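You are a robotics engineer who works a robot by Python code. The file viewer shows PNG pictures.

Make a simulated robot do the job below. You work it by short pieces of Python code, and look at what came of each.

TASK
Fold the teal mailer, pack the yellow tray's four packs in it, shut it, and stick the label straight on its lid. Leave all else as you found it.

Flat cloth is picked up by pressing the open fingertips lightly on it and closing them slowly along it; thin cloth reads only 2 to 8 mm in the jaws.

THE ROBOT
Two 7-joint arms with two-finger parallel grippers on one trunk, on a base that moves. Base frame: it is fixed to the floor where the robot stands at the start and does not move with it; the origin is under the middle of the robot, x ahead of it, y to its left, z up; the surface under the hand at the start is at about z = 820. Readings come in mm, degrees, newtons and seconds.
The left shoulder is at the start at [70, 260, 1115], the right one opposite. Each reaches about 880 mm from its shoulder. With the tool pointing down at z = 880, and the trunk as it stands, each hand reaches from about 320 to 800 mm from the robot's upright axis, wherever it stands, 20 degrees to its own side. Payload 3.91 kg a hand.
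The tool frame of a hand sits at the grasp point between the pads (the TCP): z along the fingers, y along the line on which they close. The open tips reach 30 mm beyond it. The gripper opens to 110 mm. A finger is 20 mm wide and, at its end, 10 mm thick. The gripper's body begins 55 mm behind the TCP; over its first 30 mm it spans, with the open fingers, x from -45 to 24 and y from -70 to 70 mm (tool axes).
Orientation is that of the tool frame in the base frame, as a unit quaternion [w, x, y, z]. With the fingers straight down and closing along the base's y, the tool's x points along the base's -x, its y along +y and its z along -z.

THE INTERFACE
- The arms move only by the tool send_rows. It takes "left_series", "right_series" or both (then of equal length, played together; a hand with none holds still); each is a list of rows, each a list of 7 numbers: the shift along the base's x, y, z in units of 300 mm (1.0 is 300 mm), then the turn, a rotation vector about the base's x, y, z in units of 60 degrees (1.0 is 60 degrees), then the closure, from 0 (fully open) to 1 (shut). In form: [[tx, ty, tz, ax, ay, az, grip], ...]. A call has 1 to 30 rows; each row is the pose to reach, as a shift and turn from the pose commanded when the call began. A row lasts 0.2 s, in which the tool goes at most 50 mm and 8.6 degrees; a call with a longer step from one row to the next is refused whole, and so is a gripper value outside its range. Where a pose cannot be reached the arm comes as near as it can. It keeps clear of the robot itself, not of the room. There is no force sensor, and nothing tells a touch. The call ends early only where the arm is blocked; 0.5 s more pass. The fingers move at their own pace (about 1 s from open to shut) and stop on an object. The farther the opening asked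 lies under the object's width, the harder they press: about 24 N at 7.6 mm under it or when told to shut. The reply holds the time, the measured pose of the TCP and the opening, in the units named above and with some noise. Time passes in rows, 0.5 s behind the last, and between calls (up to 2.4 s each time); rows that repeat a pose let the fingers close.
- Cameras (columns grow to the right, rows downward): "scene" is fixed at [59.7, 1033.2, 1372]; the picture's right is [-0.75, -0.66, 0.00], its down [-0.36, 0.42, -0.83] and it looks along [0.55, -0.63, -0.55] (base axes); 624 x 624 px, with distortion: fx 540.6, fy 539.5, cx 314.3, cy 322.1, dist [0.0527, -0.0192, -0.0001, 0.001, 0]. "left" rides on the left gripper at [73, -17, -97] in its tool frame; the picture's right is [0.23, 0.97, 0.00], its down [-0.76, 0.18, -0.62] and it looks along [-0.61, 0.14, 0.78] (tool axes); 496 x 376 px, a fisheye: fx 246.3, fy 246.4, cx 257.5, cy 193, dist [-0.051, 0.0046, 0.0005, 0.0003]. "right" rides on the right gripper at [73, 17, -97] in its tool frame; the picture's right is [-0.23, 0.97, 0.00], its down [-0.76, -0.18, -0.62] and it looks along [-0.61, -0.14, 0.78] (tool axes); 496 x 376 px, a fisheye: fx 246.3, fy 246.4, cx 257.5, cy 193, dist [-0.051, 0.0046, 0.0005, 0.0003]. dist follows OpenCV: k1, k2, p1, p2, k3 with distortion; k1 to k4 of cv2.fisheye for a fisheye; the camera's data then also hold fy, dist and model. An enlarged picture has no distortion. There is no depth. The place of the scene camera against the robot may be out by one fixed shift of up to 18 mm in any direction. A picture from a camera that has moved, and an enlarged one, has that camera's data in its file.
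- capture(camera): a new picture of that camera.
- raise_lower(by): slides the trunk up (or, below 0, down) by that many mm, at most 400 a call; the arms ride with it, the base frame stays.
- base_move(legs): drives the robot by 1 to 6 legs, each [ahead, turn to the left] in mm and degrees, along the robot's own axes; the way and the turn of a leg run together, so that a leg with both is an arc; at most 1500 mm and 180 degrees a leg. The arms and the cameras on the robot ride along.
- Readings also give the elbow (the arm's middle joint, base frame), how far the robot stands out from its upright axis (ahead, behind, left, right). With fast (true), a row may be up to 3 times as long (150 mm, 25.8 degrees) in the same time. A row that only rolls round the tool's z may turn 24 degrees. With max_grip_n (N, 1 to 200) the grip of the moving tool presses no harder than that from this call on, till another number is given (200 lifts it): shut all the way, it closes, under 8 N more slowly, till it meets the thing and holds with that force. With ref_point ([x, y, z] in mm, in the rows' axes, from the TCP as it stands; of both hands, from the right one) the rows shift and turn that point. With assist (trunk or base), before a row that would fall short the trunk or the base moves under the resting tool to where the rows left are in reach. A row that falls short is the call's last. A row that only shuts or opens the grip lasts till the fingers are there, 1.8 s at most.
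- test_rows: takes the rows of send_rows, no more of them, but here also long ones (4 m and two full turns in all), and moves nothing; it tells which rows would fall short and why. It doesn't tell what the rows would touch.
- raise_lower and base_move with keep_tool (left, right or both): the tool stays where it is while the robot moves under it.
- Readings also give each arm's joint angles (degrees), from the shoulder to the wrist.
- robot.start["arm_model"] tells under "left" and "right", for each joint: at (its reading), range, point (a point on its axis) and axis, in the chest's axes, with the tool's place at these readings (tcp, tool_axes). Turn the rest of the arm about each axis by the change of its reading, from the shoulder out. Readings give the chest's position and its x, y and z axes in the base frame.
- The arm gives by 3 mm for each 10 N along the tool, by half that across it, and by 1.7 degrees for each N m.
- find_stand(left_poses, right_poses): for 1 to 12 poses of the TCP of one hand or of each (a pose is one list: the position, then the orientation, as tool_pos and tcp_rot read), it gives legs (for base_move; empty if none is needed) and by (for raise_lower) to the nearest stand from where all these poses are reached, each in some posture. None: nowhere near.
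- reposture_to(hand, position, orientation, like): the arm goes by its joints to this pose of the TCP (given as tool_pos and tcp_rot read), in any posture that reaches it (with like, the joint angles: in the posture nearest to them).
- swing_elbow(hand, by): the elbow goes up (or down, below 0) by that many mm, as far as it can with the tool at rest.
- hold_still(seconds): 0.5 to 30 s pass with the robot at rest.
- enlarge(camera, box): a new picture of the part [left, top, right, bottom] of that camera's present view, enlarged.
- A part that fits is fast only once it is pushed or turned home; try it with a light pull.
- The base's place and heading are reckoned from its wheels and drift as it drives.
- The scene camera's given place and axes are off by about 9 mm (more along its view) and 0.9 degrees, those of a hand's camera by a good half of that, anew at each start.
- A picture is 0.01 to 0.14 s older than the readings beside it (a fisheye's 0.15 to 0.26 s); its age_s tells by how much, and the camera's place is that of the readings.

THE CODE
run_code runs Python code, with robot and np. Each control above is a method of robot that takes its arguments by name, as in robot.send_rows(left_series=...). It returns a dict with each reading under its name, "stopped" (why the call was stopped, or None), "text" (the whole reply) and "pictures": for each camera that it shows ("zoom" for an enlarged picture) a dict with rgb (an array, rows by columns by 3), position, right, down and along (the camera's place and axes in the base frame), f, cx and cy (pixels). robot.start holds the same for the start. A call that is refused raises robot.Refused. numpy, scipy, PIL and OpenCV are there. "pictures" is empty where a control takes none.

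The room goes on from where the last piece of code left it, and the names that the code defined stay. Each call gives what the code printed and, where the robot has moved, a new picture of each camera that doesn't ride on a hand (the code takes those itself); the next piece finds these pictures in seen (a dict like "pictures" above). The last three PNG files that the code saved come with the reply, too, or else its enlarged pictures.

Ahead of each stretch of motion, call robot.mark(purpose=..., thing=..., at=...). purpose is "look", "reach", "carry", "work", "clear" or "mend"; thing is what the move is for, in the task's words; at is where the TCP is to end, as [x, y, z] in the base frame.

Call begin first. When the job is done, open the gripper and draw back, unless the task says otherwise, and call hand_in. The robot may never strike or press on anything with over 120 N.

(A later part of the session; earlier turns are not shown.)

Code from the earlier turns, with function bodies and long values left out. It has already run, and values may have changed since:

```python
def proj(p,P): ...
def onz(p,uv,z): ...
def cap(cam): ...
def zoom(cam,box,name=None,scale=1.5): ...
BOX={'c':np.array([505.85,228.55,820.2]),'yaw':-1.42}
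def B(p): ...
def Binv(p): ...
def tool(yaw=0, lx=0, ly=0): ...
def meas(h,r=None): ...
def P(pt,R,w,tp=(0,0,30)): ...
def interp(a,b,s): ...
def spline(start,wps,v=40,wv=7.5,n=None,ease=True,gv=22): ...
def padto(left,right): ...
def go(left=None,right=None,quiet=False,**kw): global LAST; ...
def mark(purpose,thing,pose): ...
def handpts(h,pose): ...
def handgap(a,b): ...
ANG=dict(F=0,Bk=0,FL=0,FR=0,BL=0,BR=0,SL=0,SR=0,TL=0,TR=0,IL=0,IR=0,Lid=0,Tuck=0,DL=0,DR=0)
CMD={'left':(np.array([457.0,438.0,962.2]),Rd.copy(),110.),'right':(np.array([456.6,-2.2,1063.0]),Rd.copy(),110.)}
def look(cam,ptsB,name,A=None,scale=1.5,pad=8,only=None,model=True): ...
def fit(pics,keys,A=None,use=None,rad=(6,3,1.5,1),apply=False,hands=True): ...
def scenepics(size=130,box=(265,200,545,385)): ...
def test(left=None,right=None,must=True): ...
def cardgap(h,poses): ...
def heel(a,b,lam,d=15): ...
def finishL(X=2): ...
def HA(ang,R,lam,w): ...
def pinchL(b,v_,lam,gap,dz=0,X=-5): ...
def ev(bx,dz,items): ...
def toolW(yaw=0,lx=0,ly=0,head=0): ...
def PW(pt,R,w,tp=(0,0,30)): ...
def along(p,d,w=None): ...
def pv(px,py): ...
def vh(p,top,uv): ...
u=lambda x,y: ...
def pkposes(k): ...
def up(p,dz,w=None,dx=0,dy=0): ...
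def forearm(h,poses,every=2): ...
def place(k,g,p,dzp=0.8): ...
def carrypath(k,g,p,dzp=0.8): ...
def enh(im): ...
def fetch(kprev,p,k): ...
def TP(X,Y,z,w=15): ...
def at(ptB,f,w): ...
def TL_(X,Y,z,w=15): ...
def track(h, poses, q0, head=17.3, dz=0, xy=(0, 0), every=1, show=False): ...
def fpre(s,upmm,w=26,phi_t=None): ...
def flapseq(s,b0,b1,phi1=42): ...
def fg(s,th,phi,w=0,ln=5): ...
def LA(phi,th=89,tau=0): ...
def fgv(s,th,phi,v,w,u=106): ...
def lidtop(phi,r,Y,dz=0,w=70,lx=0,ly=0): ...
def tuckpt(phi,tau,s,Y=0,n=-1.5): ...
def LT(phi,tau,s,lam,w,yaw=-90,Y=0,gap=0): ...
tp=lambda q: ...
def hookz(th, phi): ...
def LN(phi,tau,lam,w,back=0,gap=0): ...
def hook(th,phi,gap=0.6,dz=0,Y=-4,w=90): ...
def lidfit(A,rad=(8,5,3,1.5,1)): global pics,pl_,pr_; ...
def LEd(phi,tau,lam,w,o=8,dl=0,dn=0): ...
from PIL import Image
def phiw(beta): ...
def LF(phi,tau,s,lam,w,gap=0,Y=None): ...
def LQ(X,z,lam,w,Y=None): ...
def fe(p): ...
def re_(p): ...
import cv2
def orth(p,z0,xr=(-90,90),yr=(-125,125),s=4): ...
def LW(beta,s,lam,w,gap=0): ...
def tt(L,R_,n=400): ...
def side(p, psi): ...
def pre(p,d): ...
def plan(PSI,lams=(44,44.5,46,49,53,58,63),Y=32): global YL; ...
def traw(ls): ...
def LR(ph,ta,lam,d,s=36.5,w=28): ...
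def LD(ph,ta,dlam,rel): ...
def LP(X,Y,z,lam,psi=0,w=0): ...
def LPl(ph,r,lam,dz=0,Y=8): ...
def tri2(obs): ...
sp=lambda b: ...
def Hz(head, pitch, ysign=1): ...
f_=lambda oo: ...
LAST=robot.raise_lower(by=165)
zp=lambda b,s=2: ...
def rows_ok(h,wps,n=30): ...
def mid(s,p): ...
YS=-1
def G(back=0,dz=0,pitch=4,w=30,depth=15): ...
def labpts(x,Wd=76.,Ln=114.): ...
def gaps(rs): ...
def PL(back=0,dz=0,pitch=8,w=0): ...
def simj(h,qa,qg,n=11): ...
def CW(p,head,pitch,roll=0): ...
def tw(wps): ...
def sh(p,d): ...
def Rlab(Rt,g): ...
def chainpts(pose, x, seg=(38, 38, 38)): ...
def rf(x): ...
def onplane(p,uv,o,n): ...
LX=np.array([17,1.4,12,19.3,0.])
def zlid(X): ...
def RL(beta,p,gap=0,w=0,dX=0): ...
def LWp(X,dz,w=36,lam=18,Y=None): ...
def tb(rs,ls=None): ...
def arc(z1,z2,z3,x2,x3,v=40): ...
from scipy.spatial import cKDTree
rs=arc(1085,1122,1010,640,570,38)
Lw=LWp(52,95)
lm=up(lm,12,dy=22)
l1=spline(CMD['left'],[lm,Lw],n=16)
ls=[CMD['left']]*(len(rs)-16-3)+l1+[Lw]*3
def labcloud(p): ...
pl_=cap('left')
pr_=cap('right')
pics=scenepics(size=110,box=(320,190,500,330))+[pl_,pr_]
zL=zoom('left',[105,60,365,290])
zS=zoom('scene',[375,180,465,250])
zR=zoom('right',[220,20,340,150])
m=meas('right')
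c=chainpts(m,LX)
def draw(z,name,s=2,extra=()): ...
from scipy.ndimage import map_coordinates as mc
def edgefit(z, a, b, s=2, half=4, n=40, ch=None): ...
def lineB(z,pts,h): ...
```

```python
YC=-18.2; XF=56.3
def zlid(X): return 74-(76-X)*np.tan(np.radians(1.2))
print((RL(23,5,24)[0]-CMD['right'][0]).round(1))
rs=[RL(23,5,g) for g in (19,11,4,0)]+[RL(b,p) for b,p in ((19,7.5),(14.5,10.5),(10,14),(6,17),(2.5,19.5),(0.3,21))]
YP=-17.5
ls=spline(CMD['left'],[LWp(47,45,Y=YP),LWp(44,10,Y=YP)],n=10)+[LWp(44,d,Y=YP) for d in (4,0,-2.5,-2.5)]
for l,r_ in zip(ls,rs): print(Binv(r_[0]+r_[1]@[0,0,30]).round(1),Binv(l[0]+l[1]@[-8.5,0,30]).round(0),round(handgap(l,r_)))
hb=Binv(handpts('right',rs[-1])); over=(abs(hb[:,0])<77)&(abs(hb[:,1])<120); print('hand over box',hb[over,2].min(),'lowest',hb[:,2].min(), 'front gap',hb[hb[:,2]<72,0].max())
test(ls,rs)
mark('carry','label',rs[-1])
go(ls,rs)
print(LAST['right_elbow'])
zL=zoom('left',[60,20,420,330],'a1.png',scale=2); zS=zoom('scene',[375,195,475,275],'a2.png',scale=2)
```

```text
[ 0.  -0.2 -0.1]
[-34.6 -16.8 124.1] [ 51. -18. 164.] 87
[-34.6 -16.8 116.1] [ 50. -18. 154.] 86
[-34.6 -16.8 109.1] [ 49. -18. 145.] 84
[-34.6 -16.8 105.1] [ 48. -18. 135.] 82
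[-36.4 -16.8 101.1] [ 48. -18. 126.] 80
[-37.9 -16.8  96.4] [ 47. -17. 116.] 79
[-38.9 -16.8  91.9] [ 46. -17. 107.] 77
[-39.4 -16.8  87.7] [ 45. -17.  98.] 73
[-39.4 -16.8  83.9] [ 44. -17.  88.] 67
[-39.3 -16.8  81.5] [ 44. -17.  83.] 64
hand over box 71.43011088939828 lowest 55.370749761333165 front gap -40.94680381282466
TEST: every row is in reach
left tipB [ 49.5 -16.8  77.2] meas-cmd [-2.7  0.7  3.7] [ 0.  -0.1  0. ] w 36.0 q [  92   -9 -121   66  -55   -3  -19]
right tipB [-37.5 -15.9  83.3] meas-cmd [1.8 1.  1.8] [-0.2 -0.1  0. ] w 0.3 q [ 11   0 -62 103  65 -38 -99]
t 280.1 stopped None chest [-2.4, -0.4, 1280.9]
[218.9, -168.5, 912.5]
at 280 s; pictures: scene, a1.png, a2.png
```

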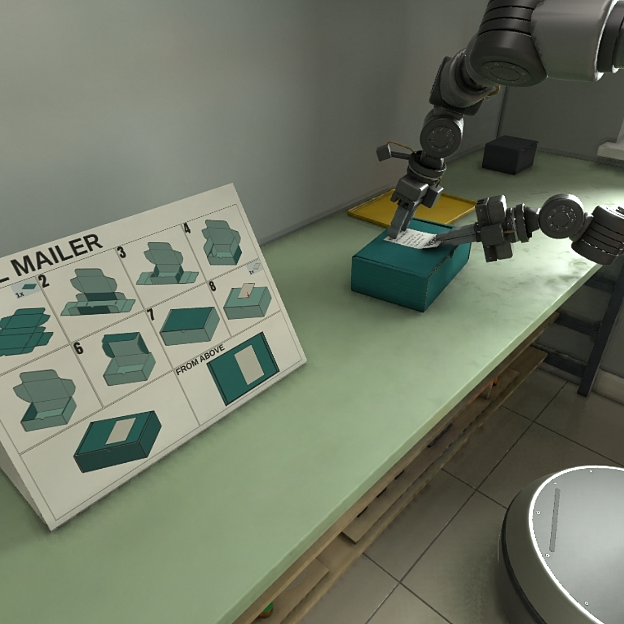

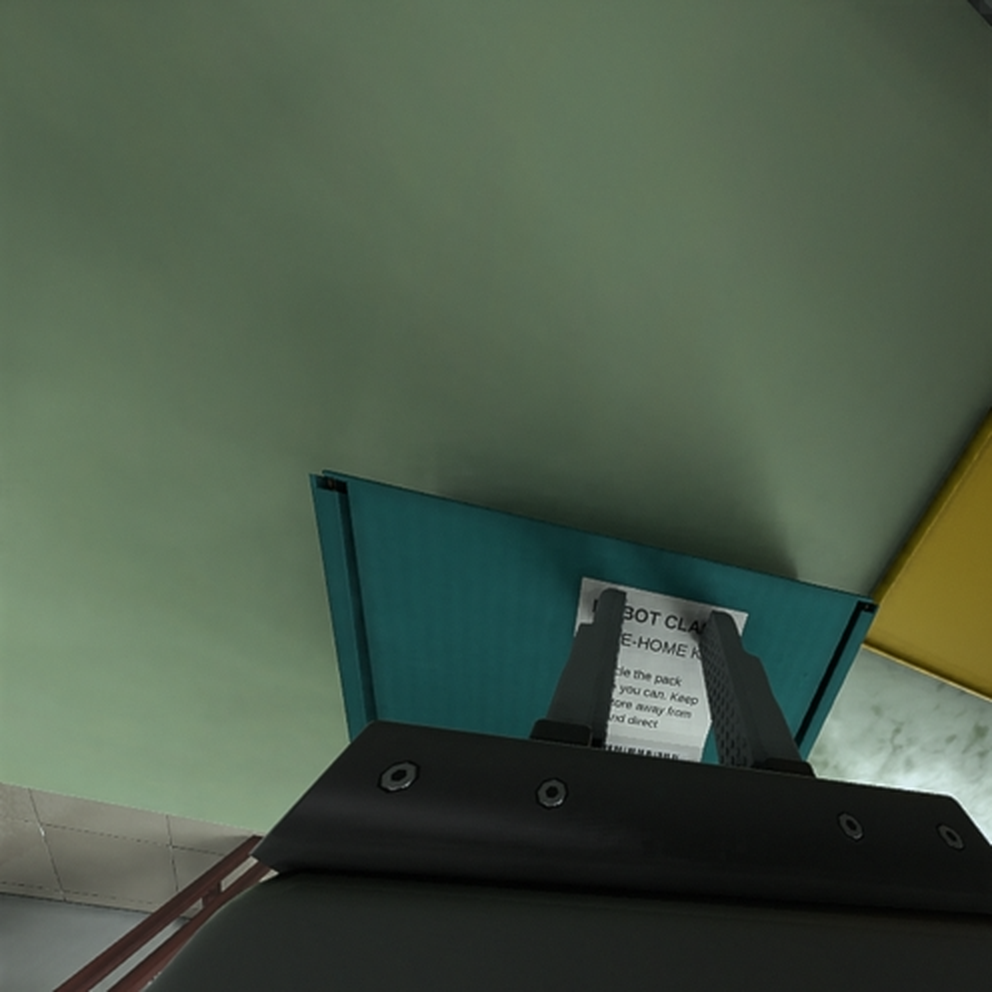

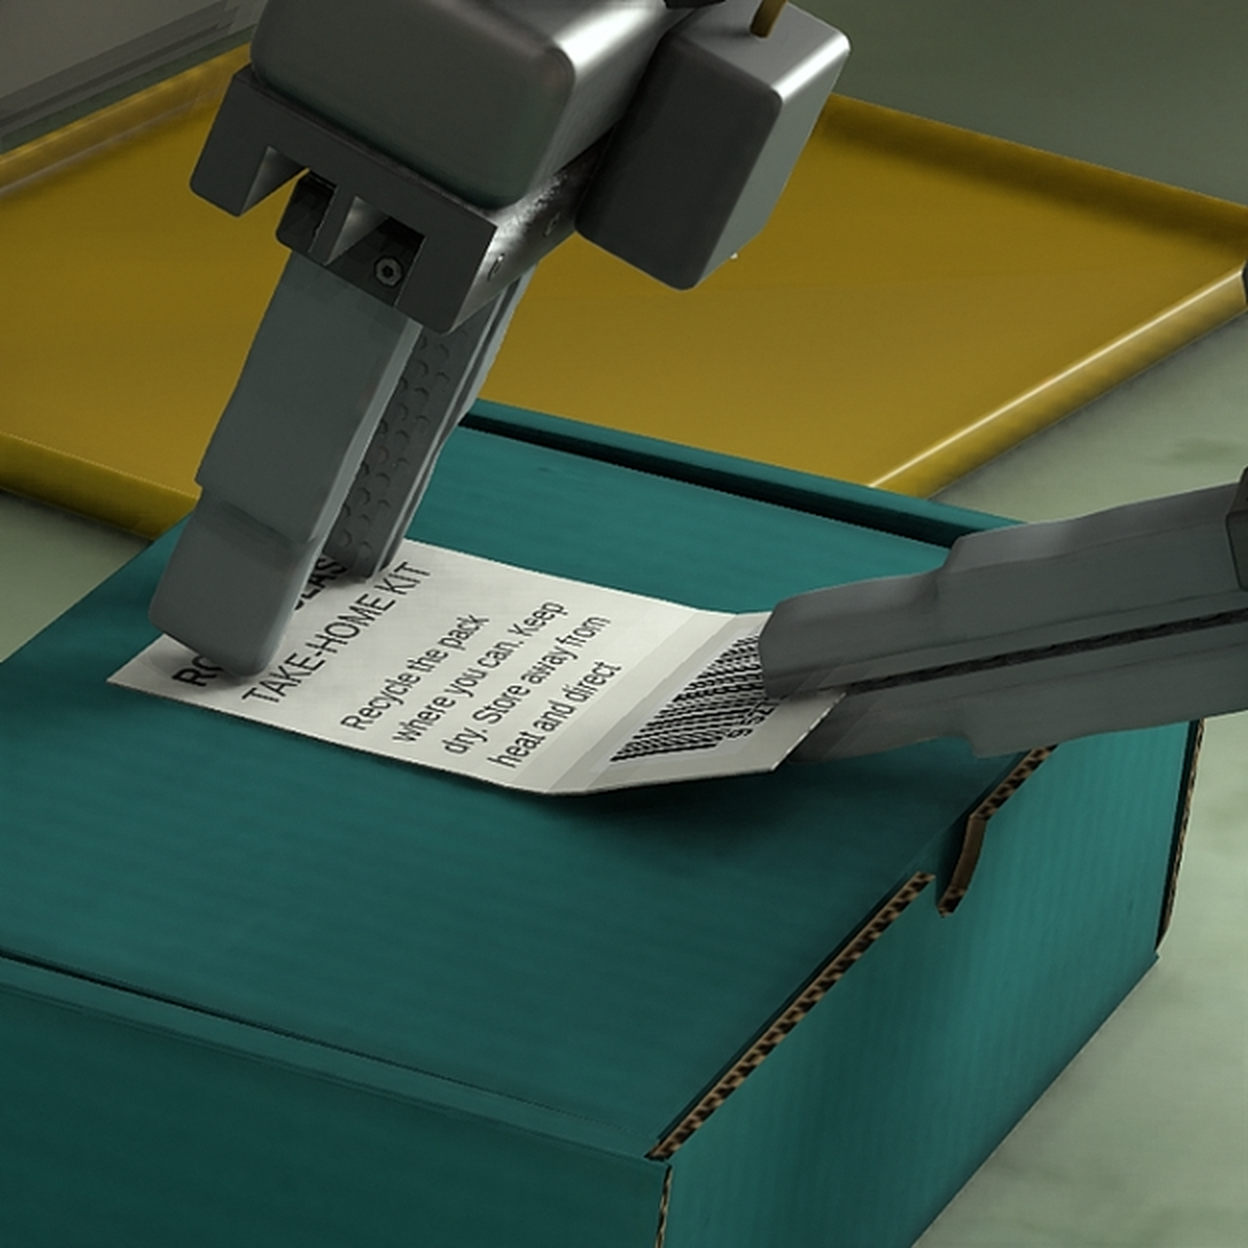

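```python
zL=zoom('left',[150,140,380,300],'a1.png',scale=2)
def seg(z,a,b,h,half=5,ch=0):
    uv=(proj(z,B(np.array([[a[0],a[1],h],[b[0],b[1],h]])))+.5)*2-.5
    return lineB(z,edgefit(z,uv[0],uv[1],half=half,ch=ch),h)
print('label far',seg(zL,(59,18),(59,-52),74.3,half=7),'lid rear',seg(zL,(78.5,100),(78.5,-100),73.5,half=7))
print('scene: label left',seg(zS,(55,20.5),(-10,20.5),74,half=9),'left wall inner',seg(zS,(10,110),(-65,110),74.5,half=6,ch=None))
```

```text
label far (array([ 60.7, -16. ,  74.3]), np.float64(0.74)) lid rear (array([79.9,  8. , 73.5]), np.float64(-0.12))
scene: label left (array([22.1, 20.7, 74. ]), np.float64(-1.32)) left wall inner (array([-28.5, 111.5,  74.5]), np.float64(2.75))
at 280 s; pictures: a1.png
```

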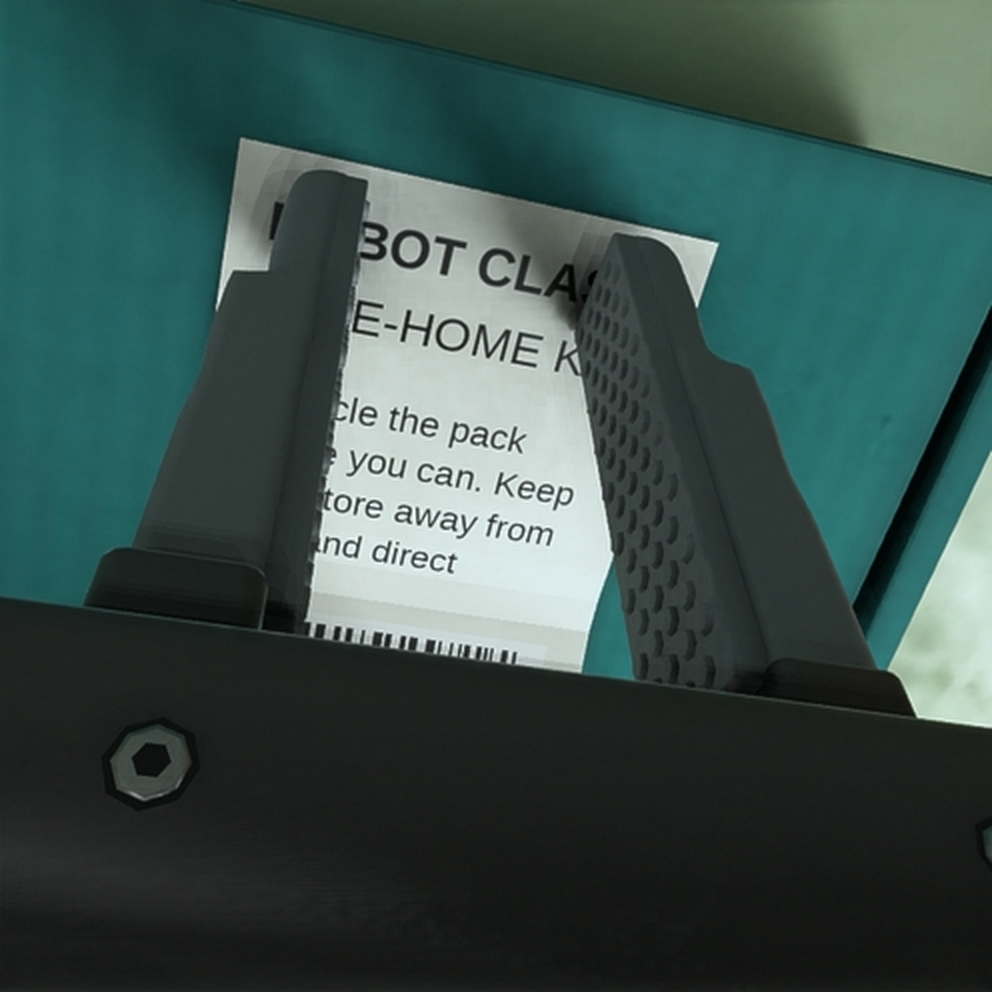

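```python
print([Binv(onz(zL,zp(u_),894.5)).round(1) for u_ in ((241,138),(719,241))])
r0=CMD['right']; upv=-r0[1][:,1]
ro=(r0[0]+upv*3.5,r0[1],8.)
def RB(X,Y,z,head,p,w): return PW(B([X,Y,z]),Hz(BOX['yaw']+head,p,YS),w)
r1=along(ro,14); r2=along(ro,30)
rs=[ro,ro]+spline(ro,[r1,r2,RB(-88,-55,122,15,21,22),RB(-92,-130,160,20,21,60),RB(-85,-200,180,22,21,90)],v=26,wv=5)
k=len(rs)
ls=[CMD['left']]*4+[LWp(X,-2.2,Y=YP) for X in (39,30,19,7,-5,-17,-28,-38,-45,-48,-48)]
ls,rs=padto(ls,rs)
for l,r_ in zip(ls,rs):
    hb=Binv(handpts('right',r_)); over=(abs(hb[:,0])<78)&(abs(hb[:,1])<121)
    print(Binv(r_[0]+r_[1]@[0,0,30]).round(0),round(r_[2]),Binv(l[0]+l[1]@[-8.5,0,30]).round(0),round(handgap(l,r_)),hb[over,2].min().round(1) if over.any() else None)
test(ls,rs)
```

```text
[array([61.2, 20.1, 74.3]), array([ 61.2, -55.2,  74.3])]
[-38. -17.  85.] 8 [ 44. -17.  71.] 45 71.0
[-38. -17.  85.] 8 [ 44. -17.  71.] 45 71.0
[-49. -19.  89.] 8 [ 44. -17.  71.] 46 75.2
[-70. -26.  98.] 8 [ 44. -17.  71.] 54 84.4
[-82. -41. 112.] 15 [ 39. -17.  71.] 53 118.3
[-89. -59. 125.] 24 [ 30. -17.  71.] 46 None
[-91. -79. 136.] 34 [ 19. -17.  71.] 37 None
[ -92. -100.  147.] 45 [  7. -17.  70.] 38 177.4
[ -92. -121.  157.] 56 [ -5. -17.  70.] 38 None
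[ -92. -143.  165.] 66 [-17. -17.  70.] 55 None
[ -90. -166.  172.] 76 [-28. -18.  70.] 77 None
[ -87. -188.  178.] 85 [-38. -17.  69.] 100 None
[ -85. -200.  180.] 90 [-45. -17.  69.] 111 None
[ -85. -200.  180.] 90 [-48. -18.  69.] 111 None
[ -85. -200.  180.] 90 [-48. -18.  69.] 111 None
TEST: every row is in reach
at 280 s; pictures: scene
```

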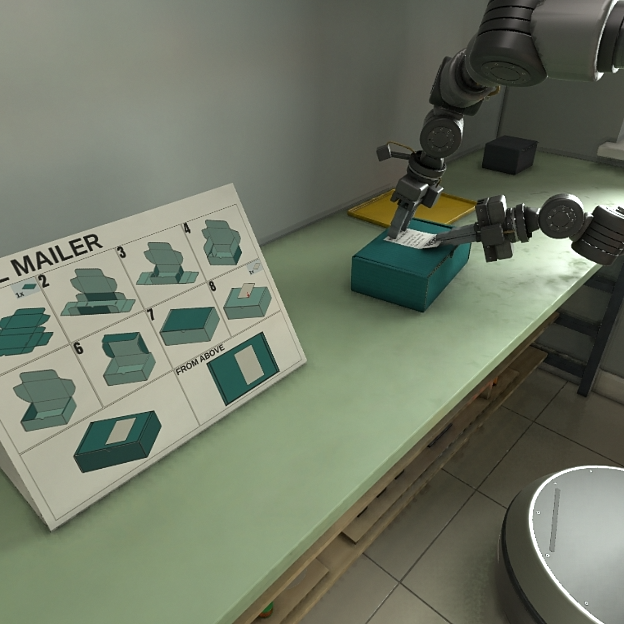

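```python
ro=(r0[0]+upv*2.5,r0[1],8.)
rs=[(ro[0],ro[1],0.),ro]+spline(ro,[along(ro,14),along(ro,30),RB(-88,-55,122,15,21,22),RB(-92,-130,160,20,21,60),RB(-85,-200,180,22,21,90)],v=26,wv=5)
ls=[CMD['left']]*6+[LWp(X,-2.2,Y=YP) for X in (39,30,19,7,-5,-17,-28,-38,-45,-48,-48)]
ls,rs=padto(ls,rs); print(len(ls),min(handgap(l,r_) for l,r_ in zip(ls,rs)))
test(ls,rs)
mark('work','label',ls[-1])
go(ls,rs)
print(LAST['right_elbow'])
zL=zoom('left',[100,20,420,300],'a1.png',scale=2); zS=zoom('scene',[365,195,485,295],'a2.png',scale=2)
```

```text
17 46.47072264521021
TEST: every row is in reach
left tipB [-40.4 -18.   75.8] meas-cmd [-0.7 -0.5  3.9] [-0.  -0.5  0.1] w 36.1 q [  94   -4 -118   91  -61  -15   -3]
right tipB [ -83.9 -201.4  181.9] meas-cmd [ 1.1 -1.3  1.8] [ 0.3 -0.1 -0.1] w 89.9 q [ -4  26 -37 144  35 -59 -93]
t 283.8 stopped None chest [-0.1, -0.1, 1278.5]
[193.9, -370.9, 928.0]
at 284 s; pictures: scene, a1.png, a2.png
```

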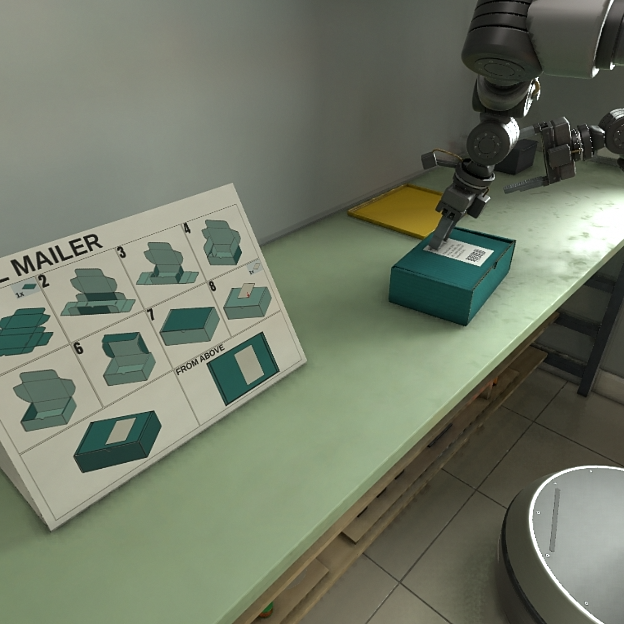

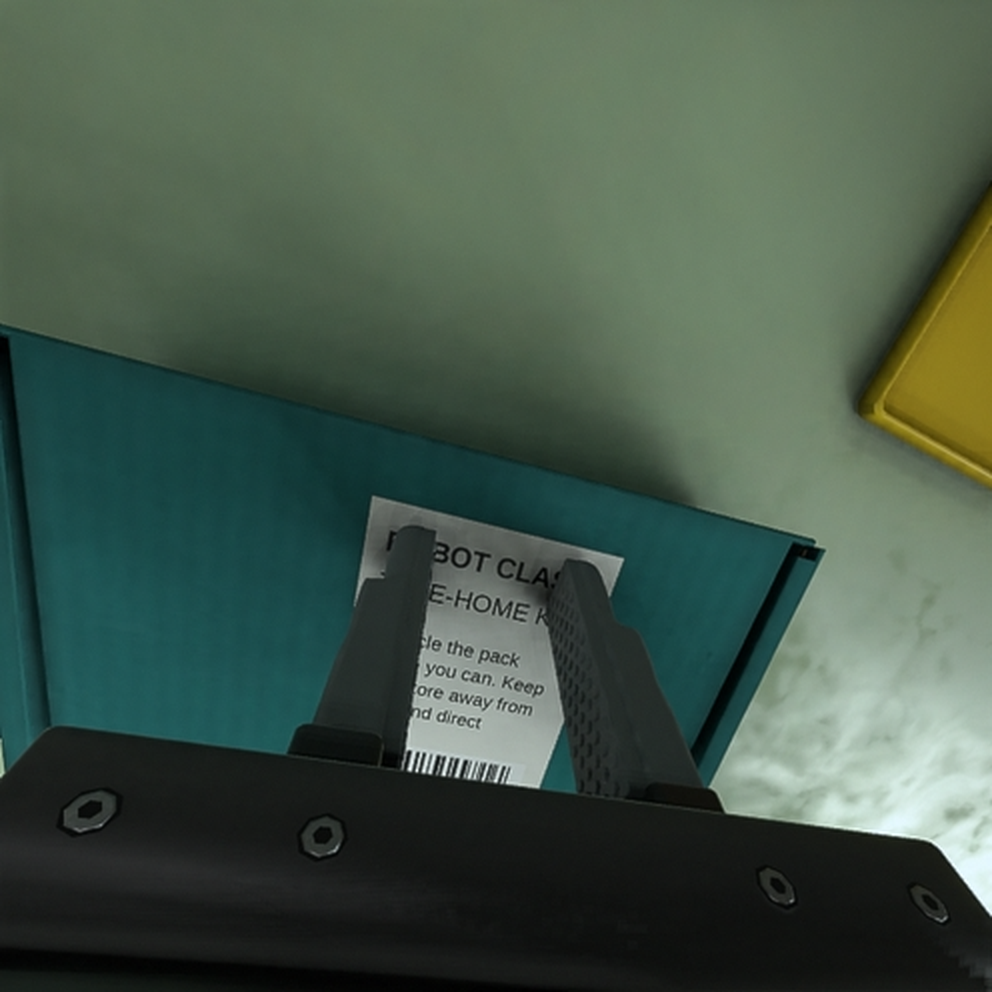

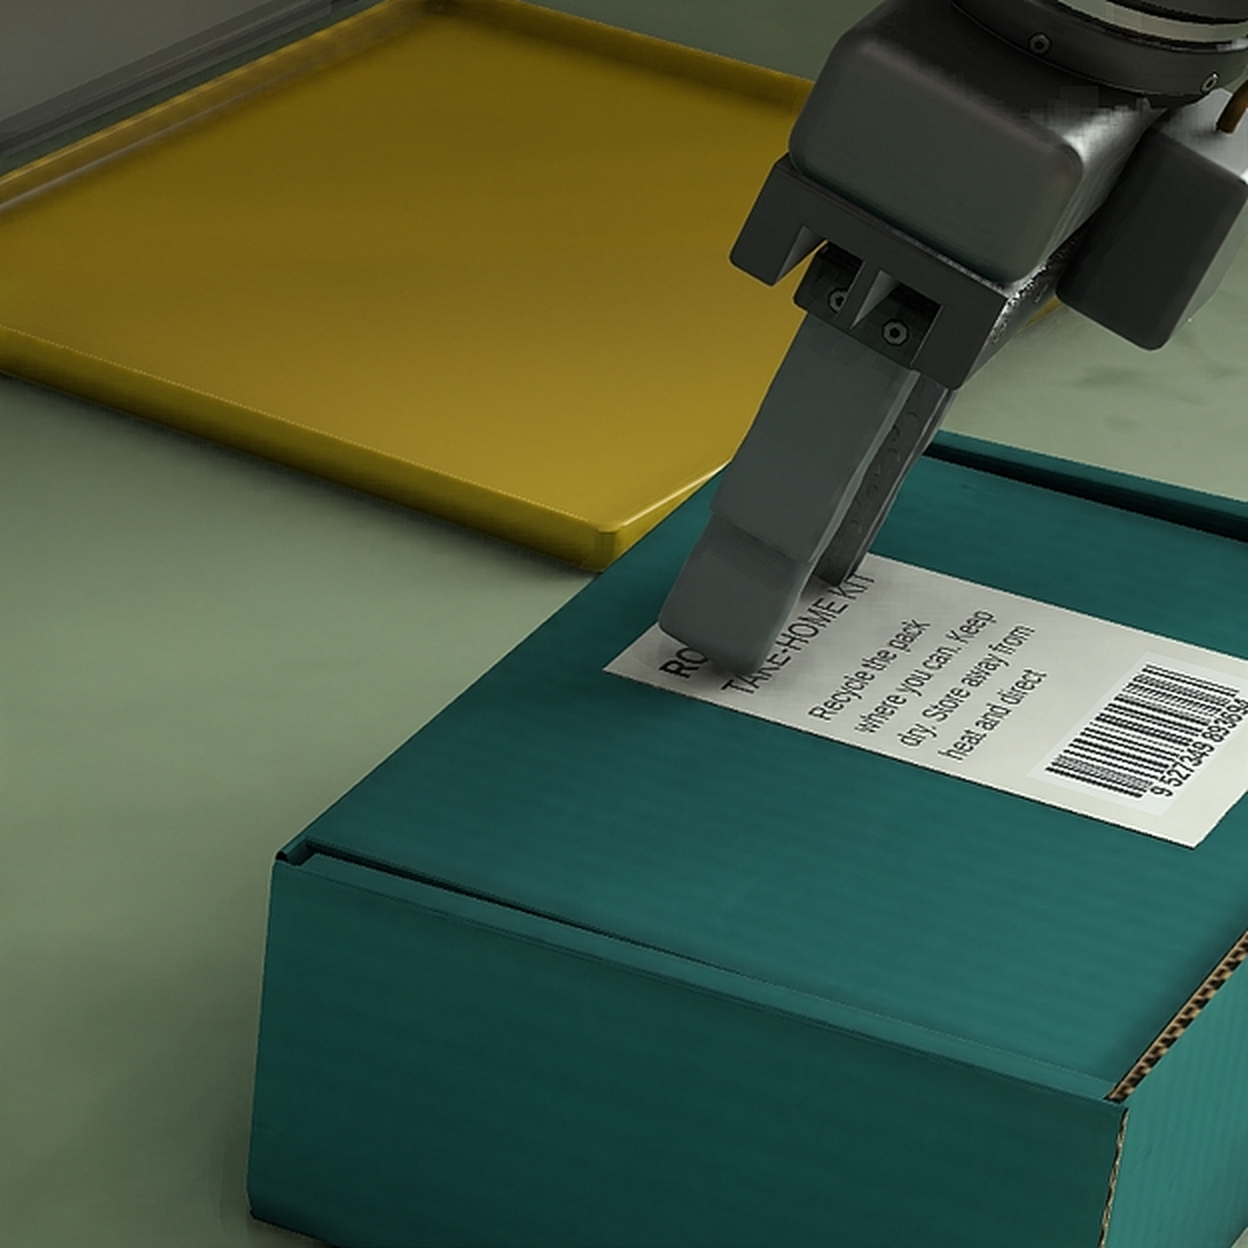

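```python
BOX['c']=B([-86,0,0])
pl_=cap('left'); pr_=cap('right')
pics=scenepics(size=110,box=(375,215,535,335))+[pl_,pr_]
par=fit(pics,['x','y','yaw','F','Bk','Lid'],A={**LA(-1,88.5,88),'F':91},rad=(8,6,4,3,1.5,1),apply=True)
print('phi',180-ANG['Bk']-ANG['Lid'],BOX)
m=meas('left'); print(Binv(m[0]+m[1]@[-8.5,0,30]).round(1),Binv(CMD['left'][0]+CMD['left'][1]@[-8.5,0,30]).round(1))
look('scene',[[-100,-130,0],[100,130,0],[0,-120,150],[-100,130,0]],'a3.png')
zS=zoom('scene',[420,225,510,285],'a2.png',scale=2)
```

```text
fit {'x': 1.75, 'y': 1.79, 'yaw': -1.34, 'F': 91.11, 'Bk': 90.6, 'Lid': 90.4} n 266 med 0.11 {'F': (118, 0.1), 'IL': (1, 0.5), 'IR': (3, 0.8), 'SL': (96, 0.1), 'SR': (48, 0.1)}
phi -1.0 {'c': array([471.49, 157.33, 820.2 ]), 'yaw': np.float64(7.516673768019965)}
[ 36.2 -19.   73.2] [ 36.7 -18.4  69.2]
at 284 s; pictures: a3.png, a2.png
```

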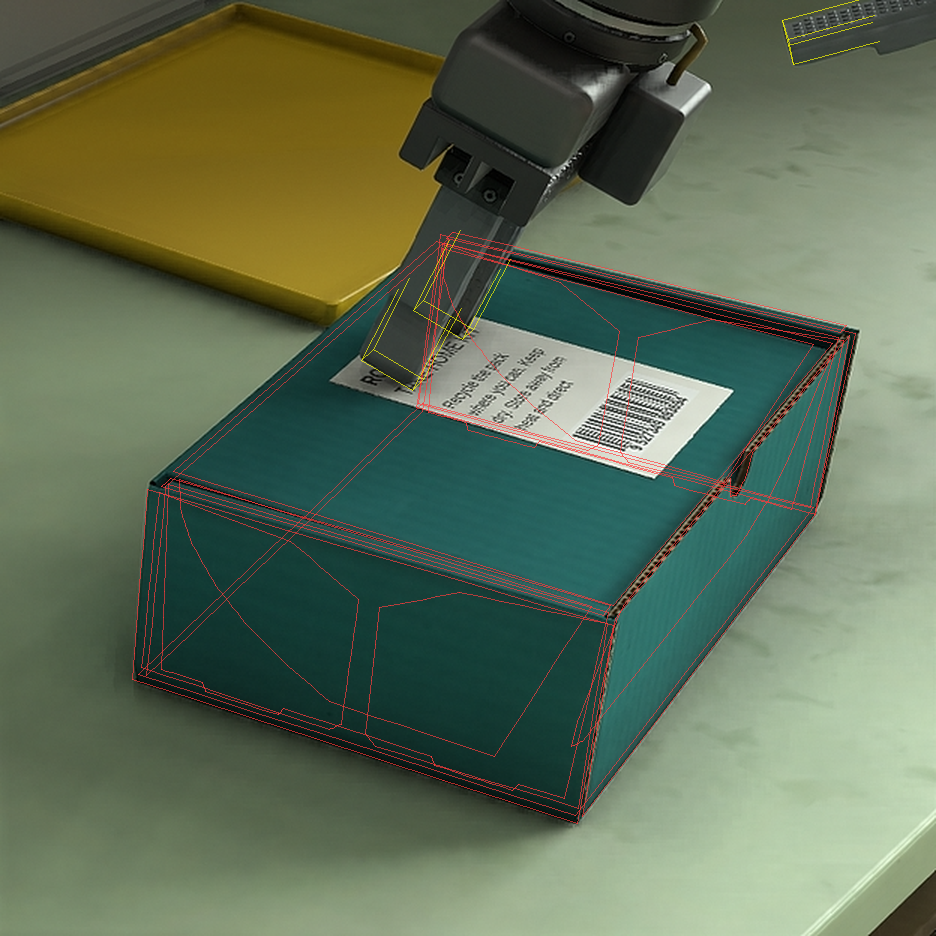

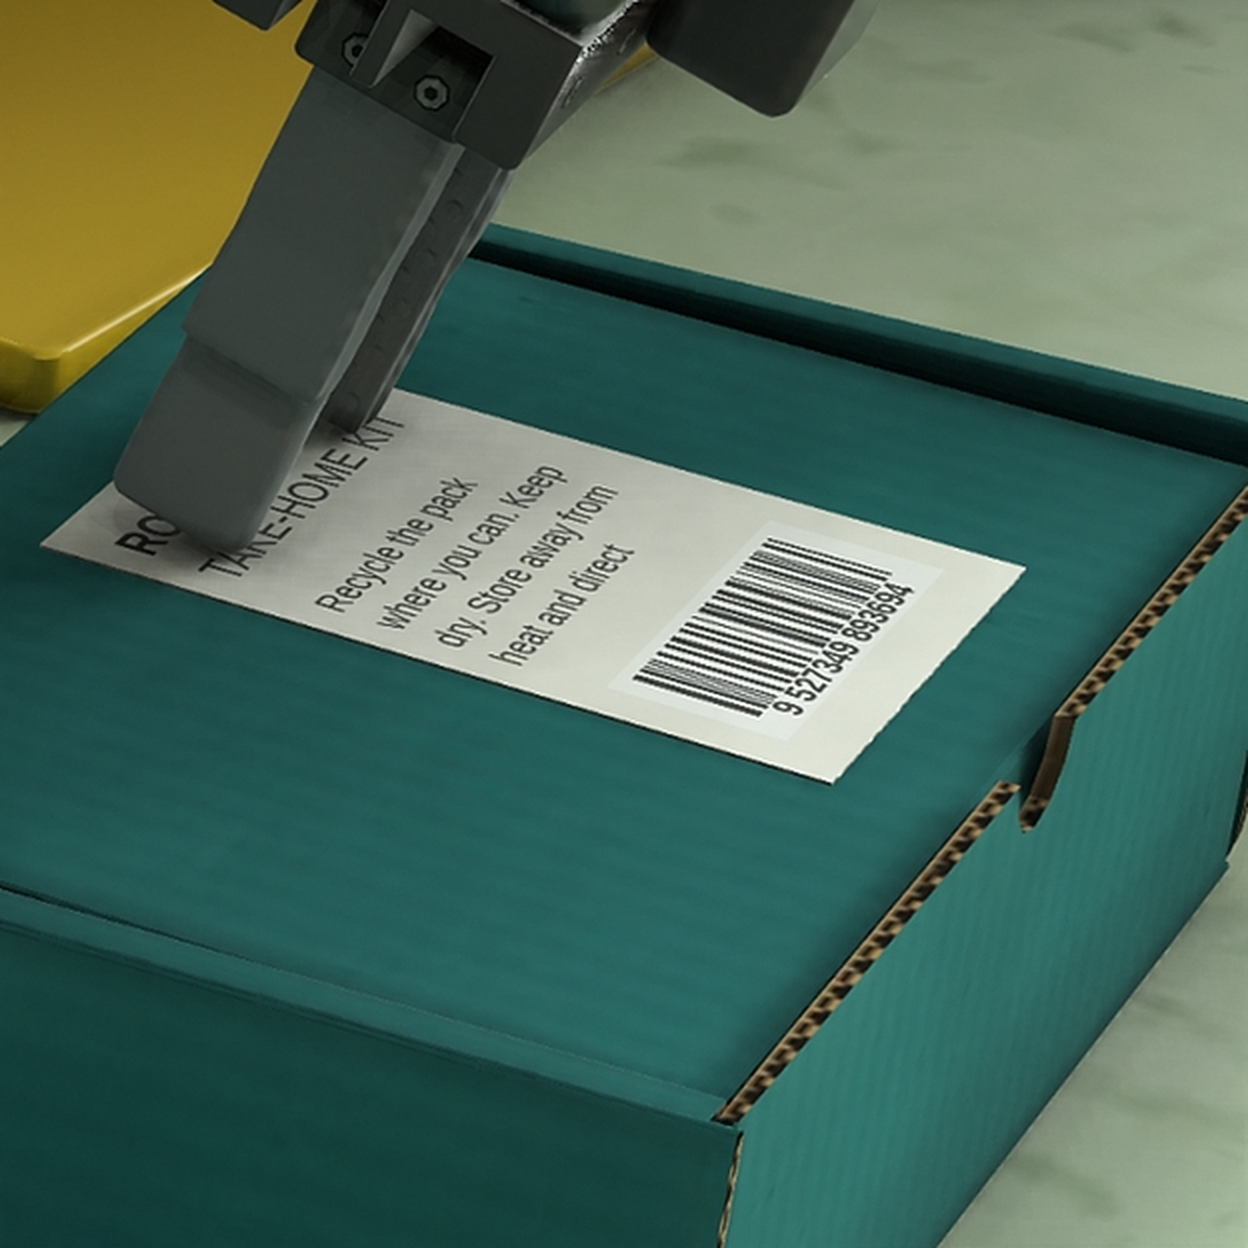

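```python
YP=-19
def LZ(X,z,w=36): return P([X,YP,z],tool(180,-18,0),w,(-8.5,0,30))
ls=[LZ(36.5,77),LZ(28,84),LZ(10,84),LZ(1,77),LZ(0,71),LZ(0,68),LZ(0,68),
    LZ(0,76),LZ(-10,83),LZ(-30,83),LZ(-40,76),LZ(-41,70),LZ(-41,66.5),LZ(-41,66.5)]
print(min(handgap(l,CMD['right']) for l in ls))
test(ls)
mark('work','label',ls[-1])
go(ls)
m=meas('left'); print(Binv(m[0]+m[1]@[-8.5,0,30]).round(1))
zS=zoom('scene',[410,225,520,305],'a2.png',scale=2)
```

```text
108.13246453847673
TEST: every row is in reach
left tipB [-35.8 -20.9  73.4] meas-cmd [-2.9 -1.9  4.2] [ 0.  -0.1  0.2] w 36.1 q [  93   -4 -117  108  -67  -23   11]
right tipB [   5.1 -203.4  181.5] meas-cmd [ 1.1 -1.6  1.5] [ 0.   0.1 -0.1] w 89.9 q [ -3  26 -37 144  35 -60 -93]
t 287.0 stopped None chest [-1.0, 0.4, 1280.1]
[-43.9 -20.9  70.7]
at 287 s; pictures: scene, a2.png
```

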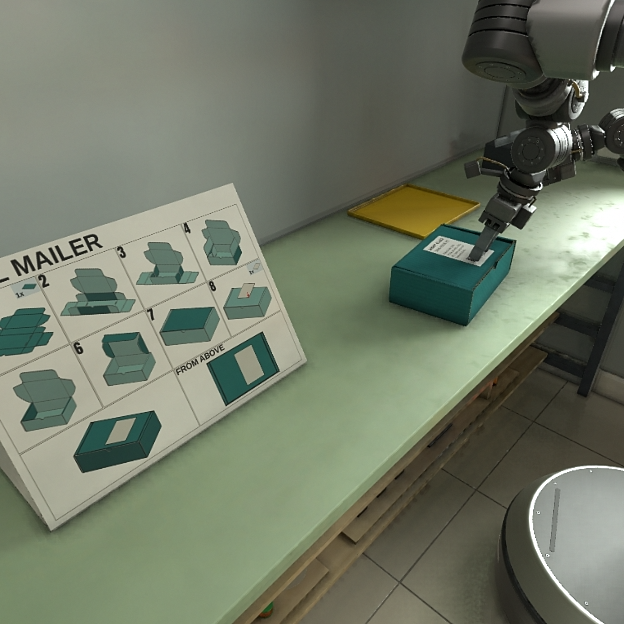

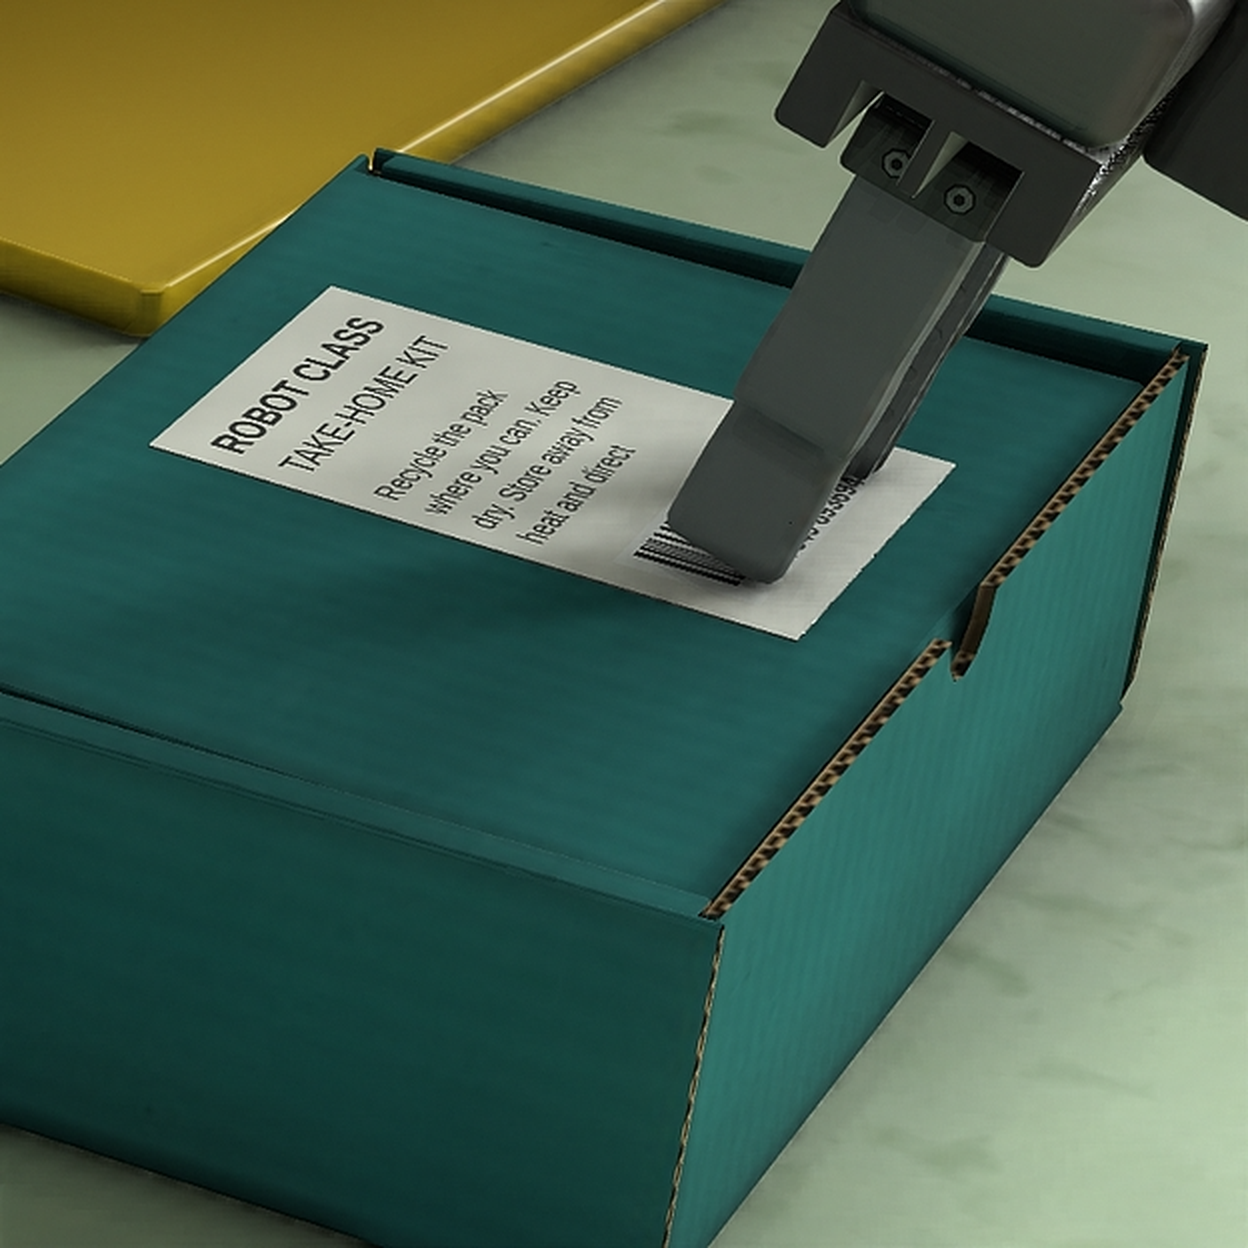

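```python
c0=CMD['left']
ls=spline(c0,[up(c0,22,44),up(c0,85,85,dx=4,dy=14),up(c0,160,110,dx=12,dy=40)],v=36)
rr=CMD['right']; rs=[(rr[0],rr[1],w_) for w_ in np.linspace(rr[2],110,len(ls)+1)[1:]]
rs=[(rr[0],rr[1],110.)]*len(ls)
print(len(ls),min(handgap(l,rs[-1]) for l in ls))
test(ls,rs)
mark('clear','teal mailer',ls[-1])
go(ls,rs)
pl_=cap('left'); pr_=cap('right')
Image.fromarray(np.hstack([pl_['rgb'],pr_['rgb']])).resize((1488,564),Image.LANCZOS).save('a3.png')
zS=zoom('scene',[378,205,528,335],'a2.png',scale=2)
zL=zoom('left',[130,20,400,270],'a1.png',scale=2)
```

```text
6 112.99664141120867
TEST: every row is in reach
left tipB [-22.5  19.3 231. ] meas-cmd [-1.7 -1.8  1.8] [ 0.  -0.2  0.1] w 110.0 q [ 114    5 -109  118  -68   -4   13]
right tipB [   5.7 -202.7  181.8] meas-cmd [ 1.7 -0.9  1.8] [ 0.   0.1 -0.1] w 109.8 q [ -3  26 -37 144  35 -60 -94]
t 288.7 stopped None chest [0.2, 0.6, 1279.3]
at 289 s; pictures: scene, a3.png, a2.png, a1.png
```

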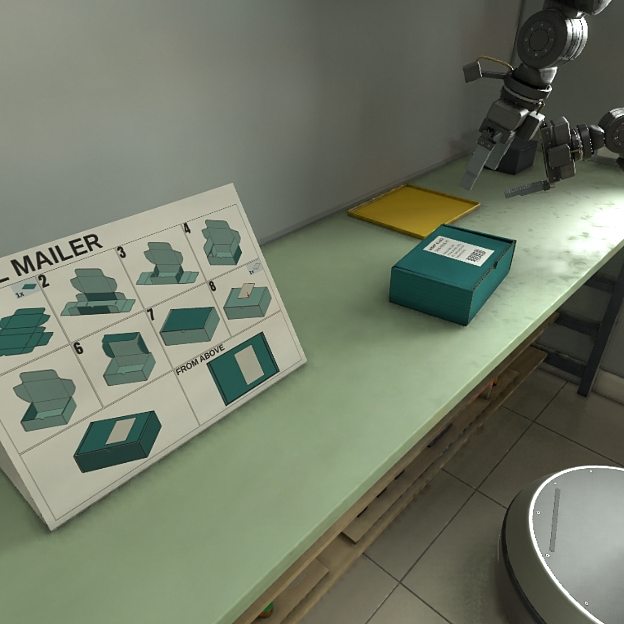

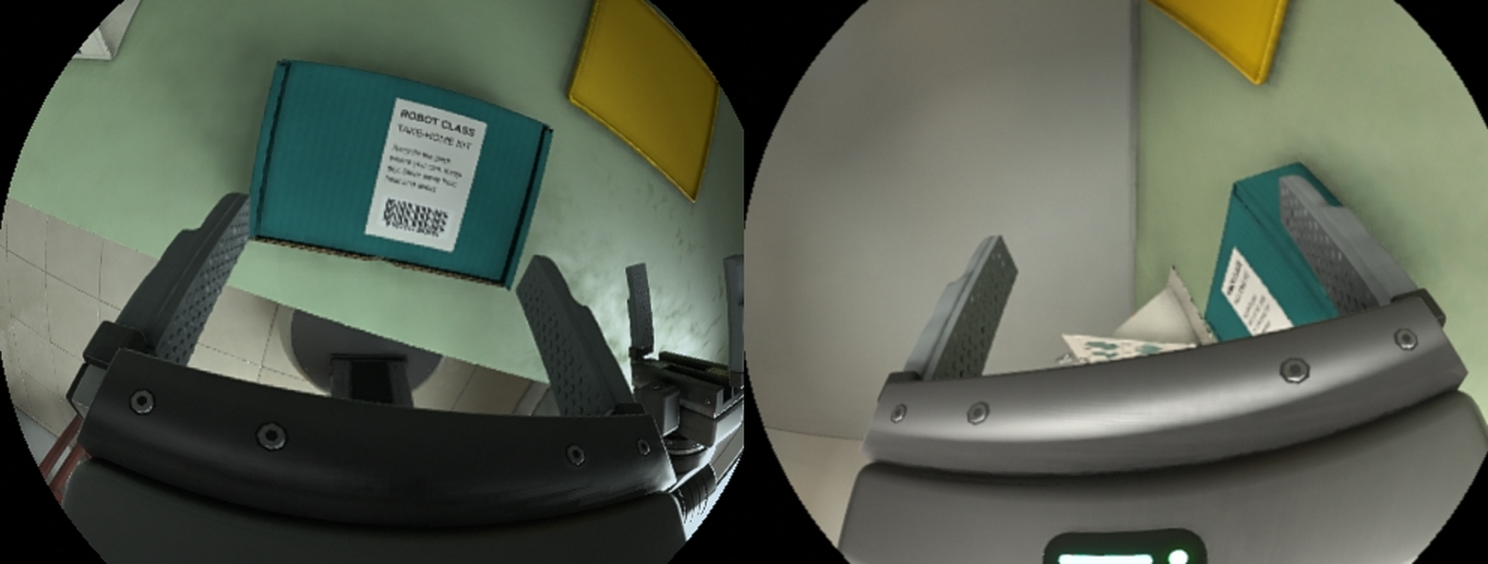

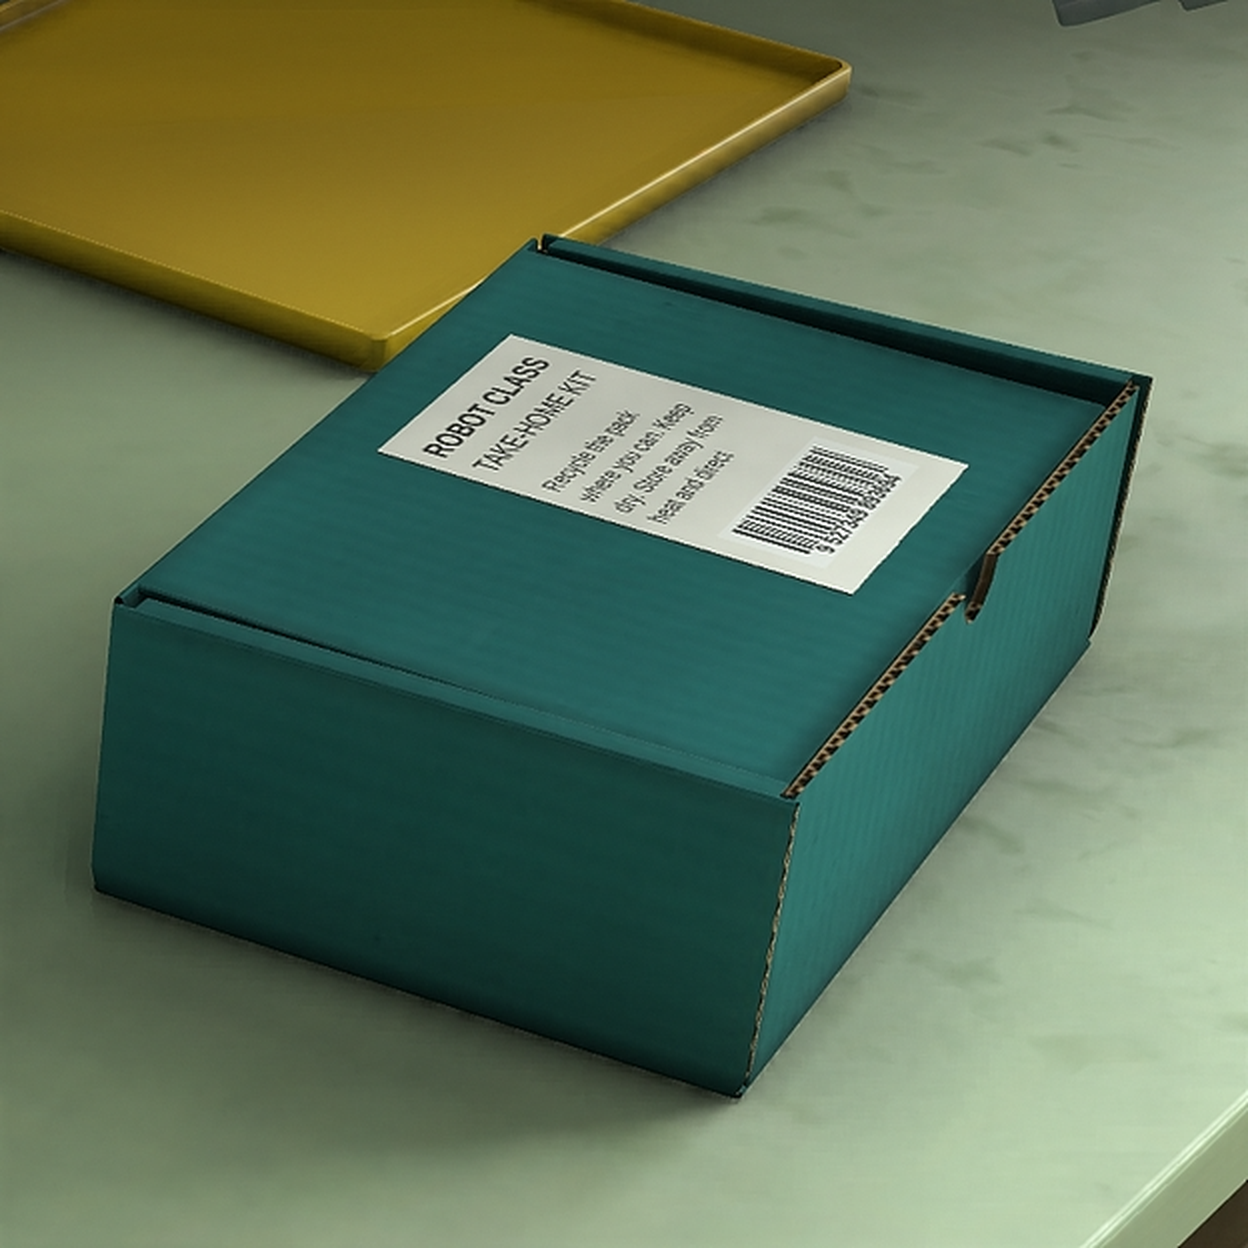

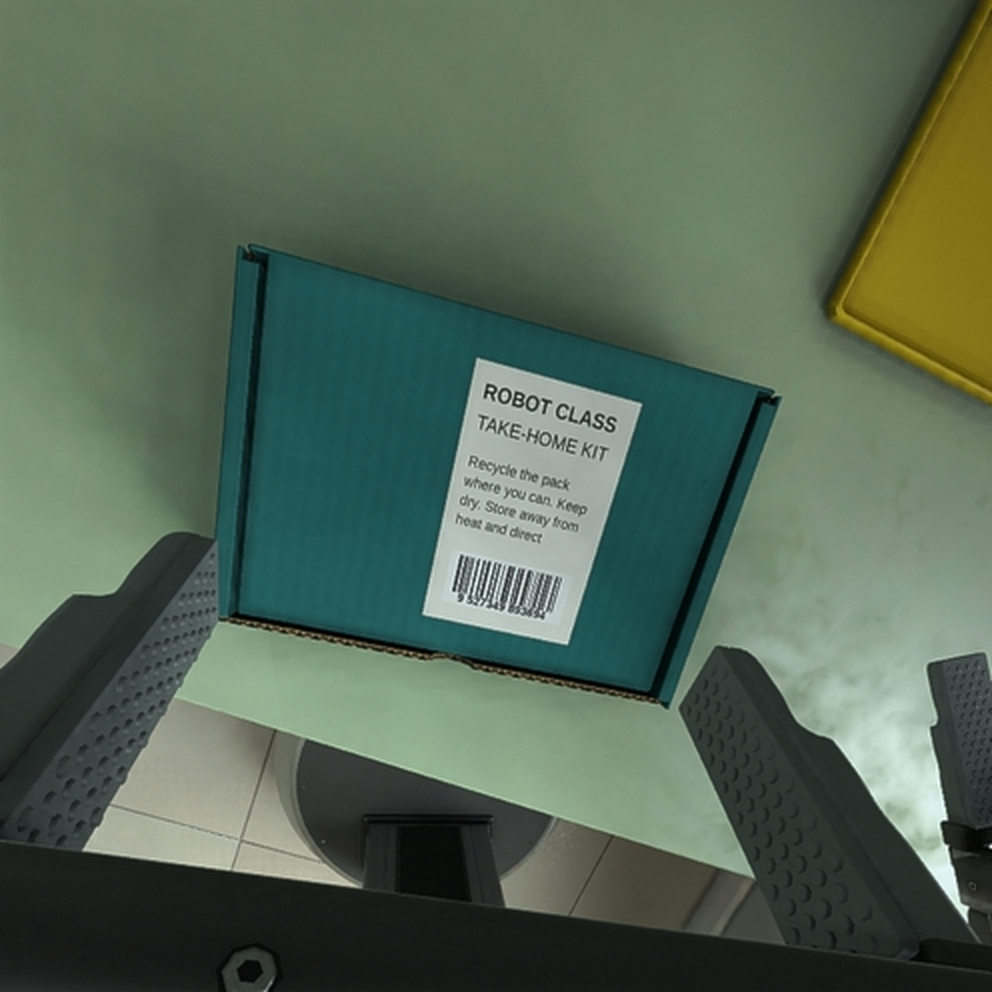

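```python
lab=[((477,358),73.5),((643,402),73.5),((568,645),71),((422,613),71)]
q=np.array([Binv(onz(zL,zp(u_),820.2+h)) for u_,h in lab]); 
bx=np.array([Binv(onz(zL,zp(u_),820.2+75)) for u_ in ((239,246),(781,398),(669,709),(218,616))])
print(q.round(1),bx.round(1))
ang=lambda a,b:np.degrees(np.arctan2(b[1]-a[1],b[0]-a[0]))
print('label long edges',ang(q[3],q[0]).round(2),ang(q[2],q[1]).round(2),'box sides',ang(bx[3],bx[0]).round(2),ang(bx[2],bx[1]).round(2))
print('label short edges',(ang(q[1],q[0])-90).round(2),(ang(q[2],q[3])-90).round(2),'box rear/front',(ang(bx[1],bx[0])-90).round(2),(ang(bx[2],bx[3])-90).round(2))
print('label centre from box centre',(q.mean(0)-bx.mean(0))[:2].round(1))
sc=cap('scene'); a=robot.start['pictures']['scene']['rgb']; b=sc['rgb']
Image.fromarray(np.hstack([a,b,((a.astype(int)+b)//2).astype(np.uint8)])).save('a1.png')
```

```text
[[ 59.9  19.6  73.5]
 [ 60.2 -56.2  73.5]
 [-53.8 -55.3  71. ]
 [-52.6  20.7  71. ]] [[  75.5  119.1   75. ]
 [  75.6 -116.6   75. ]
 [ -75.9 -117.4   75. ]
 [ -72.6  115.1   75. ]]
label long edges -0.59 -0.45 box sides 1.55 0.31
label short edges 0.21 -0.88 box rear/front 0.02 -0.8
label centre from box centre [  2.8 -17.8]
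at 289 s; pictures: a1.png
```

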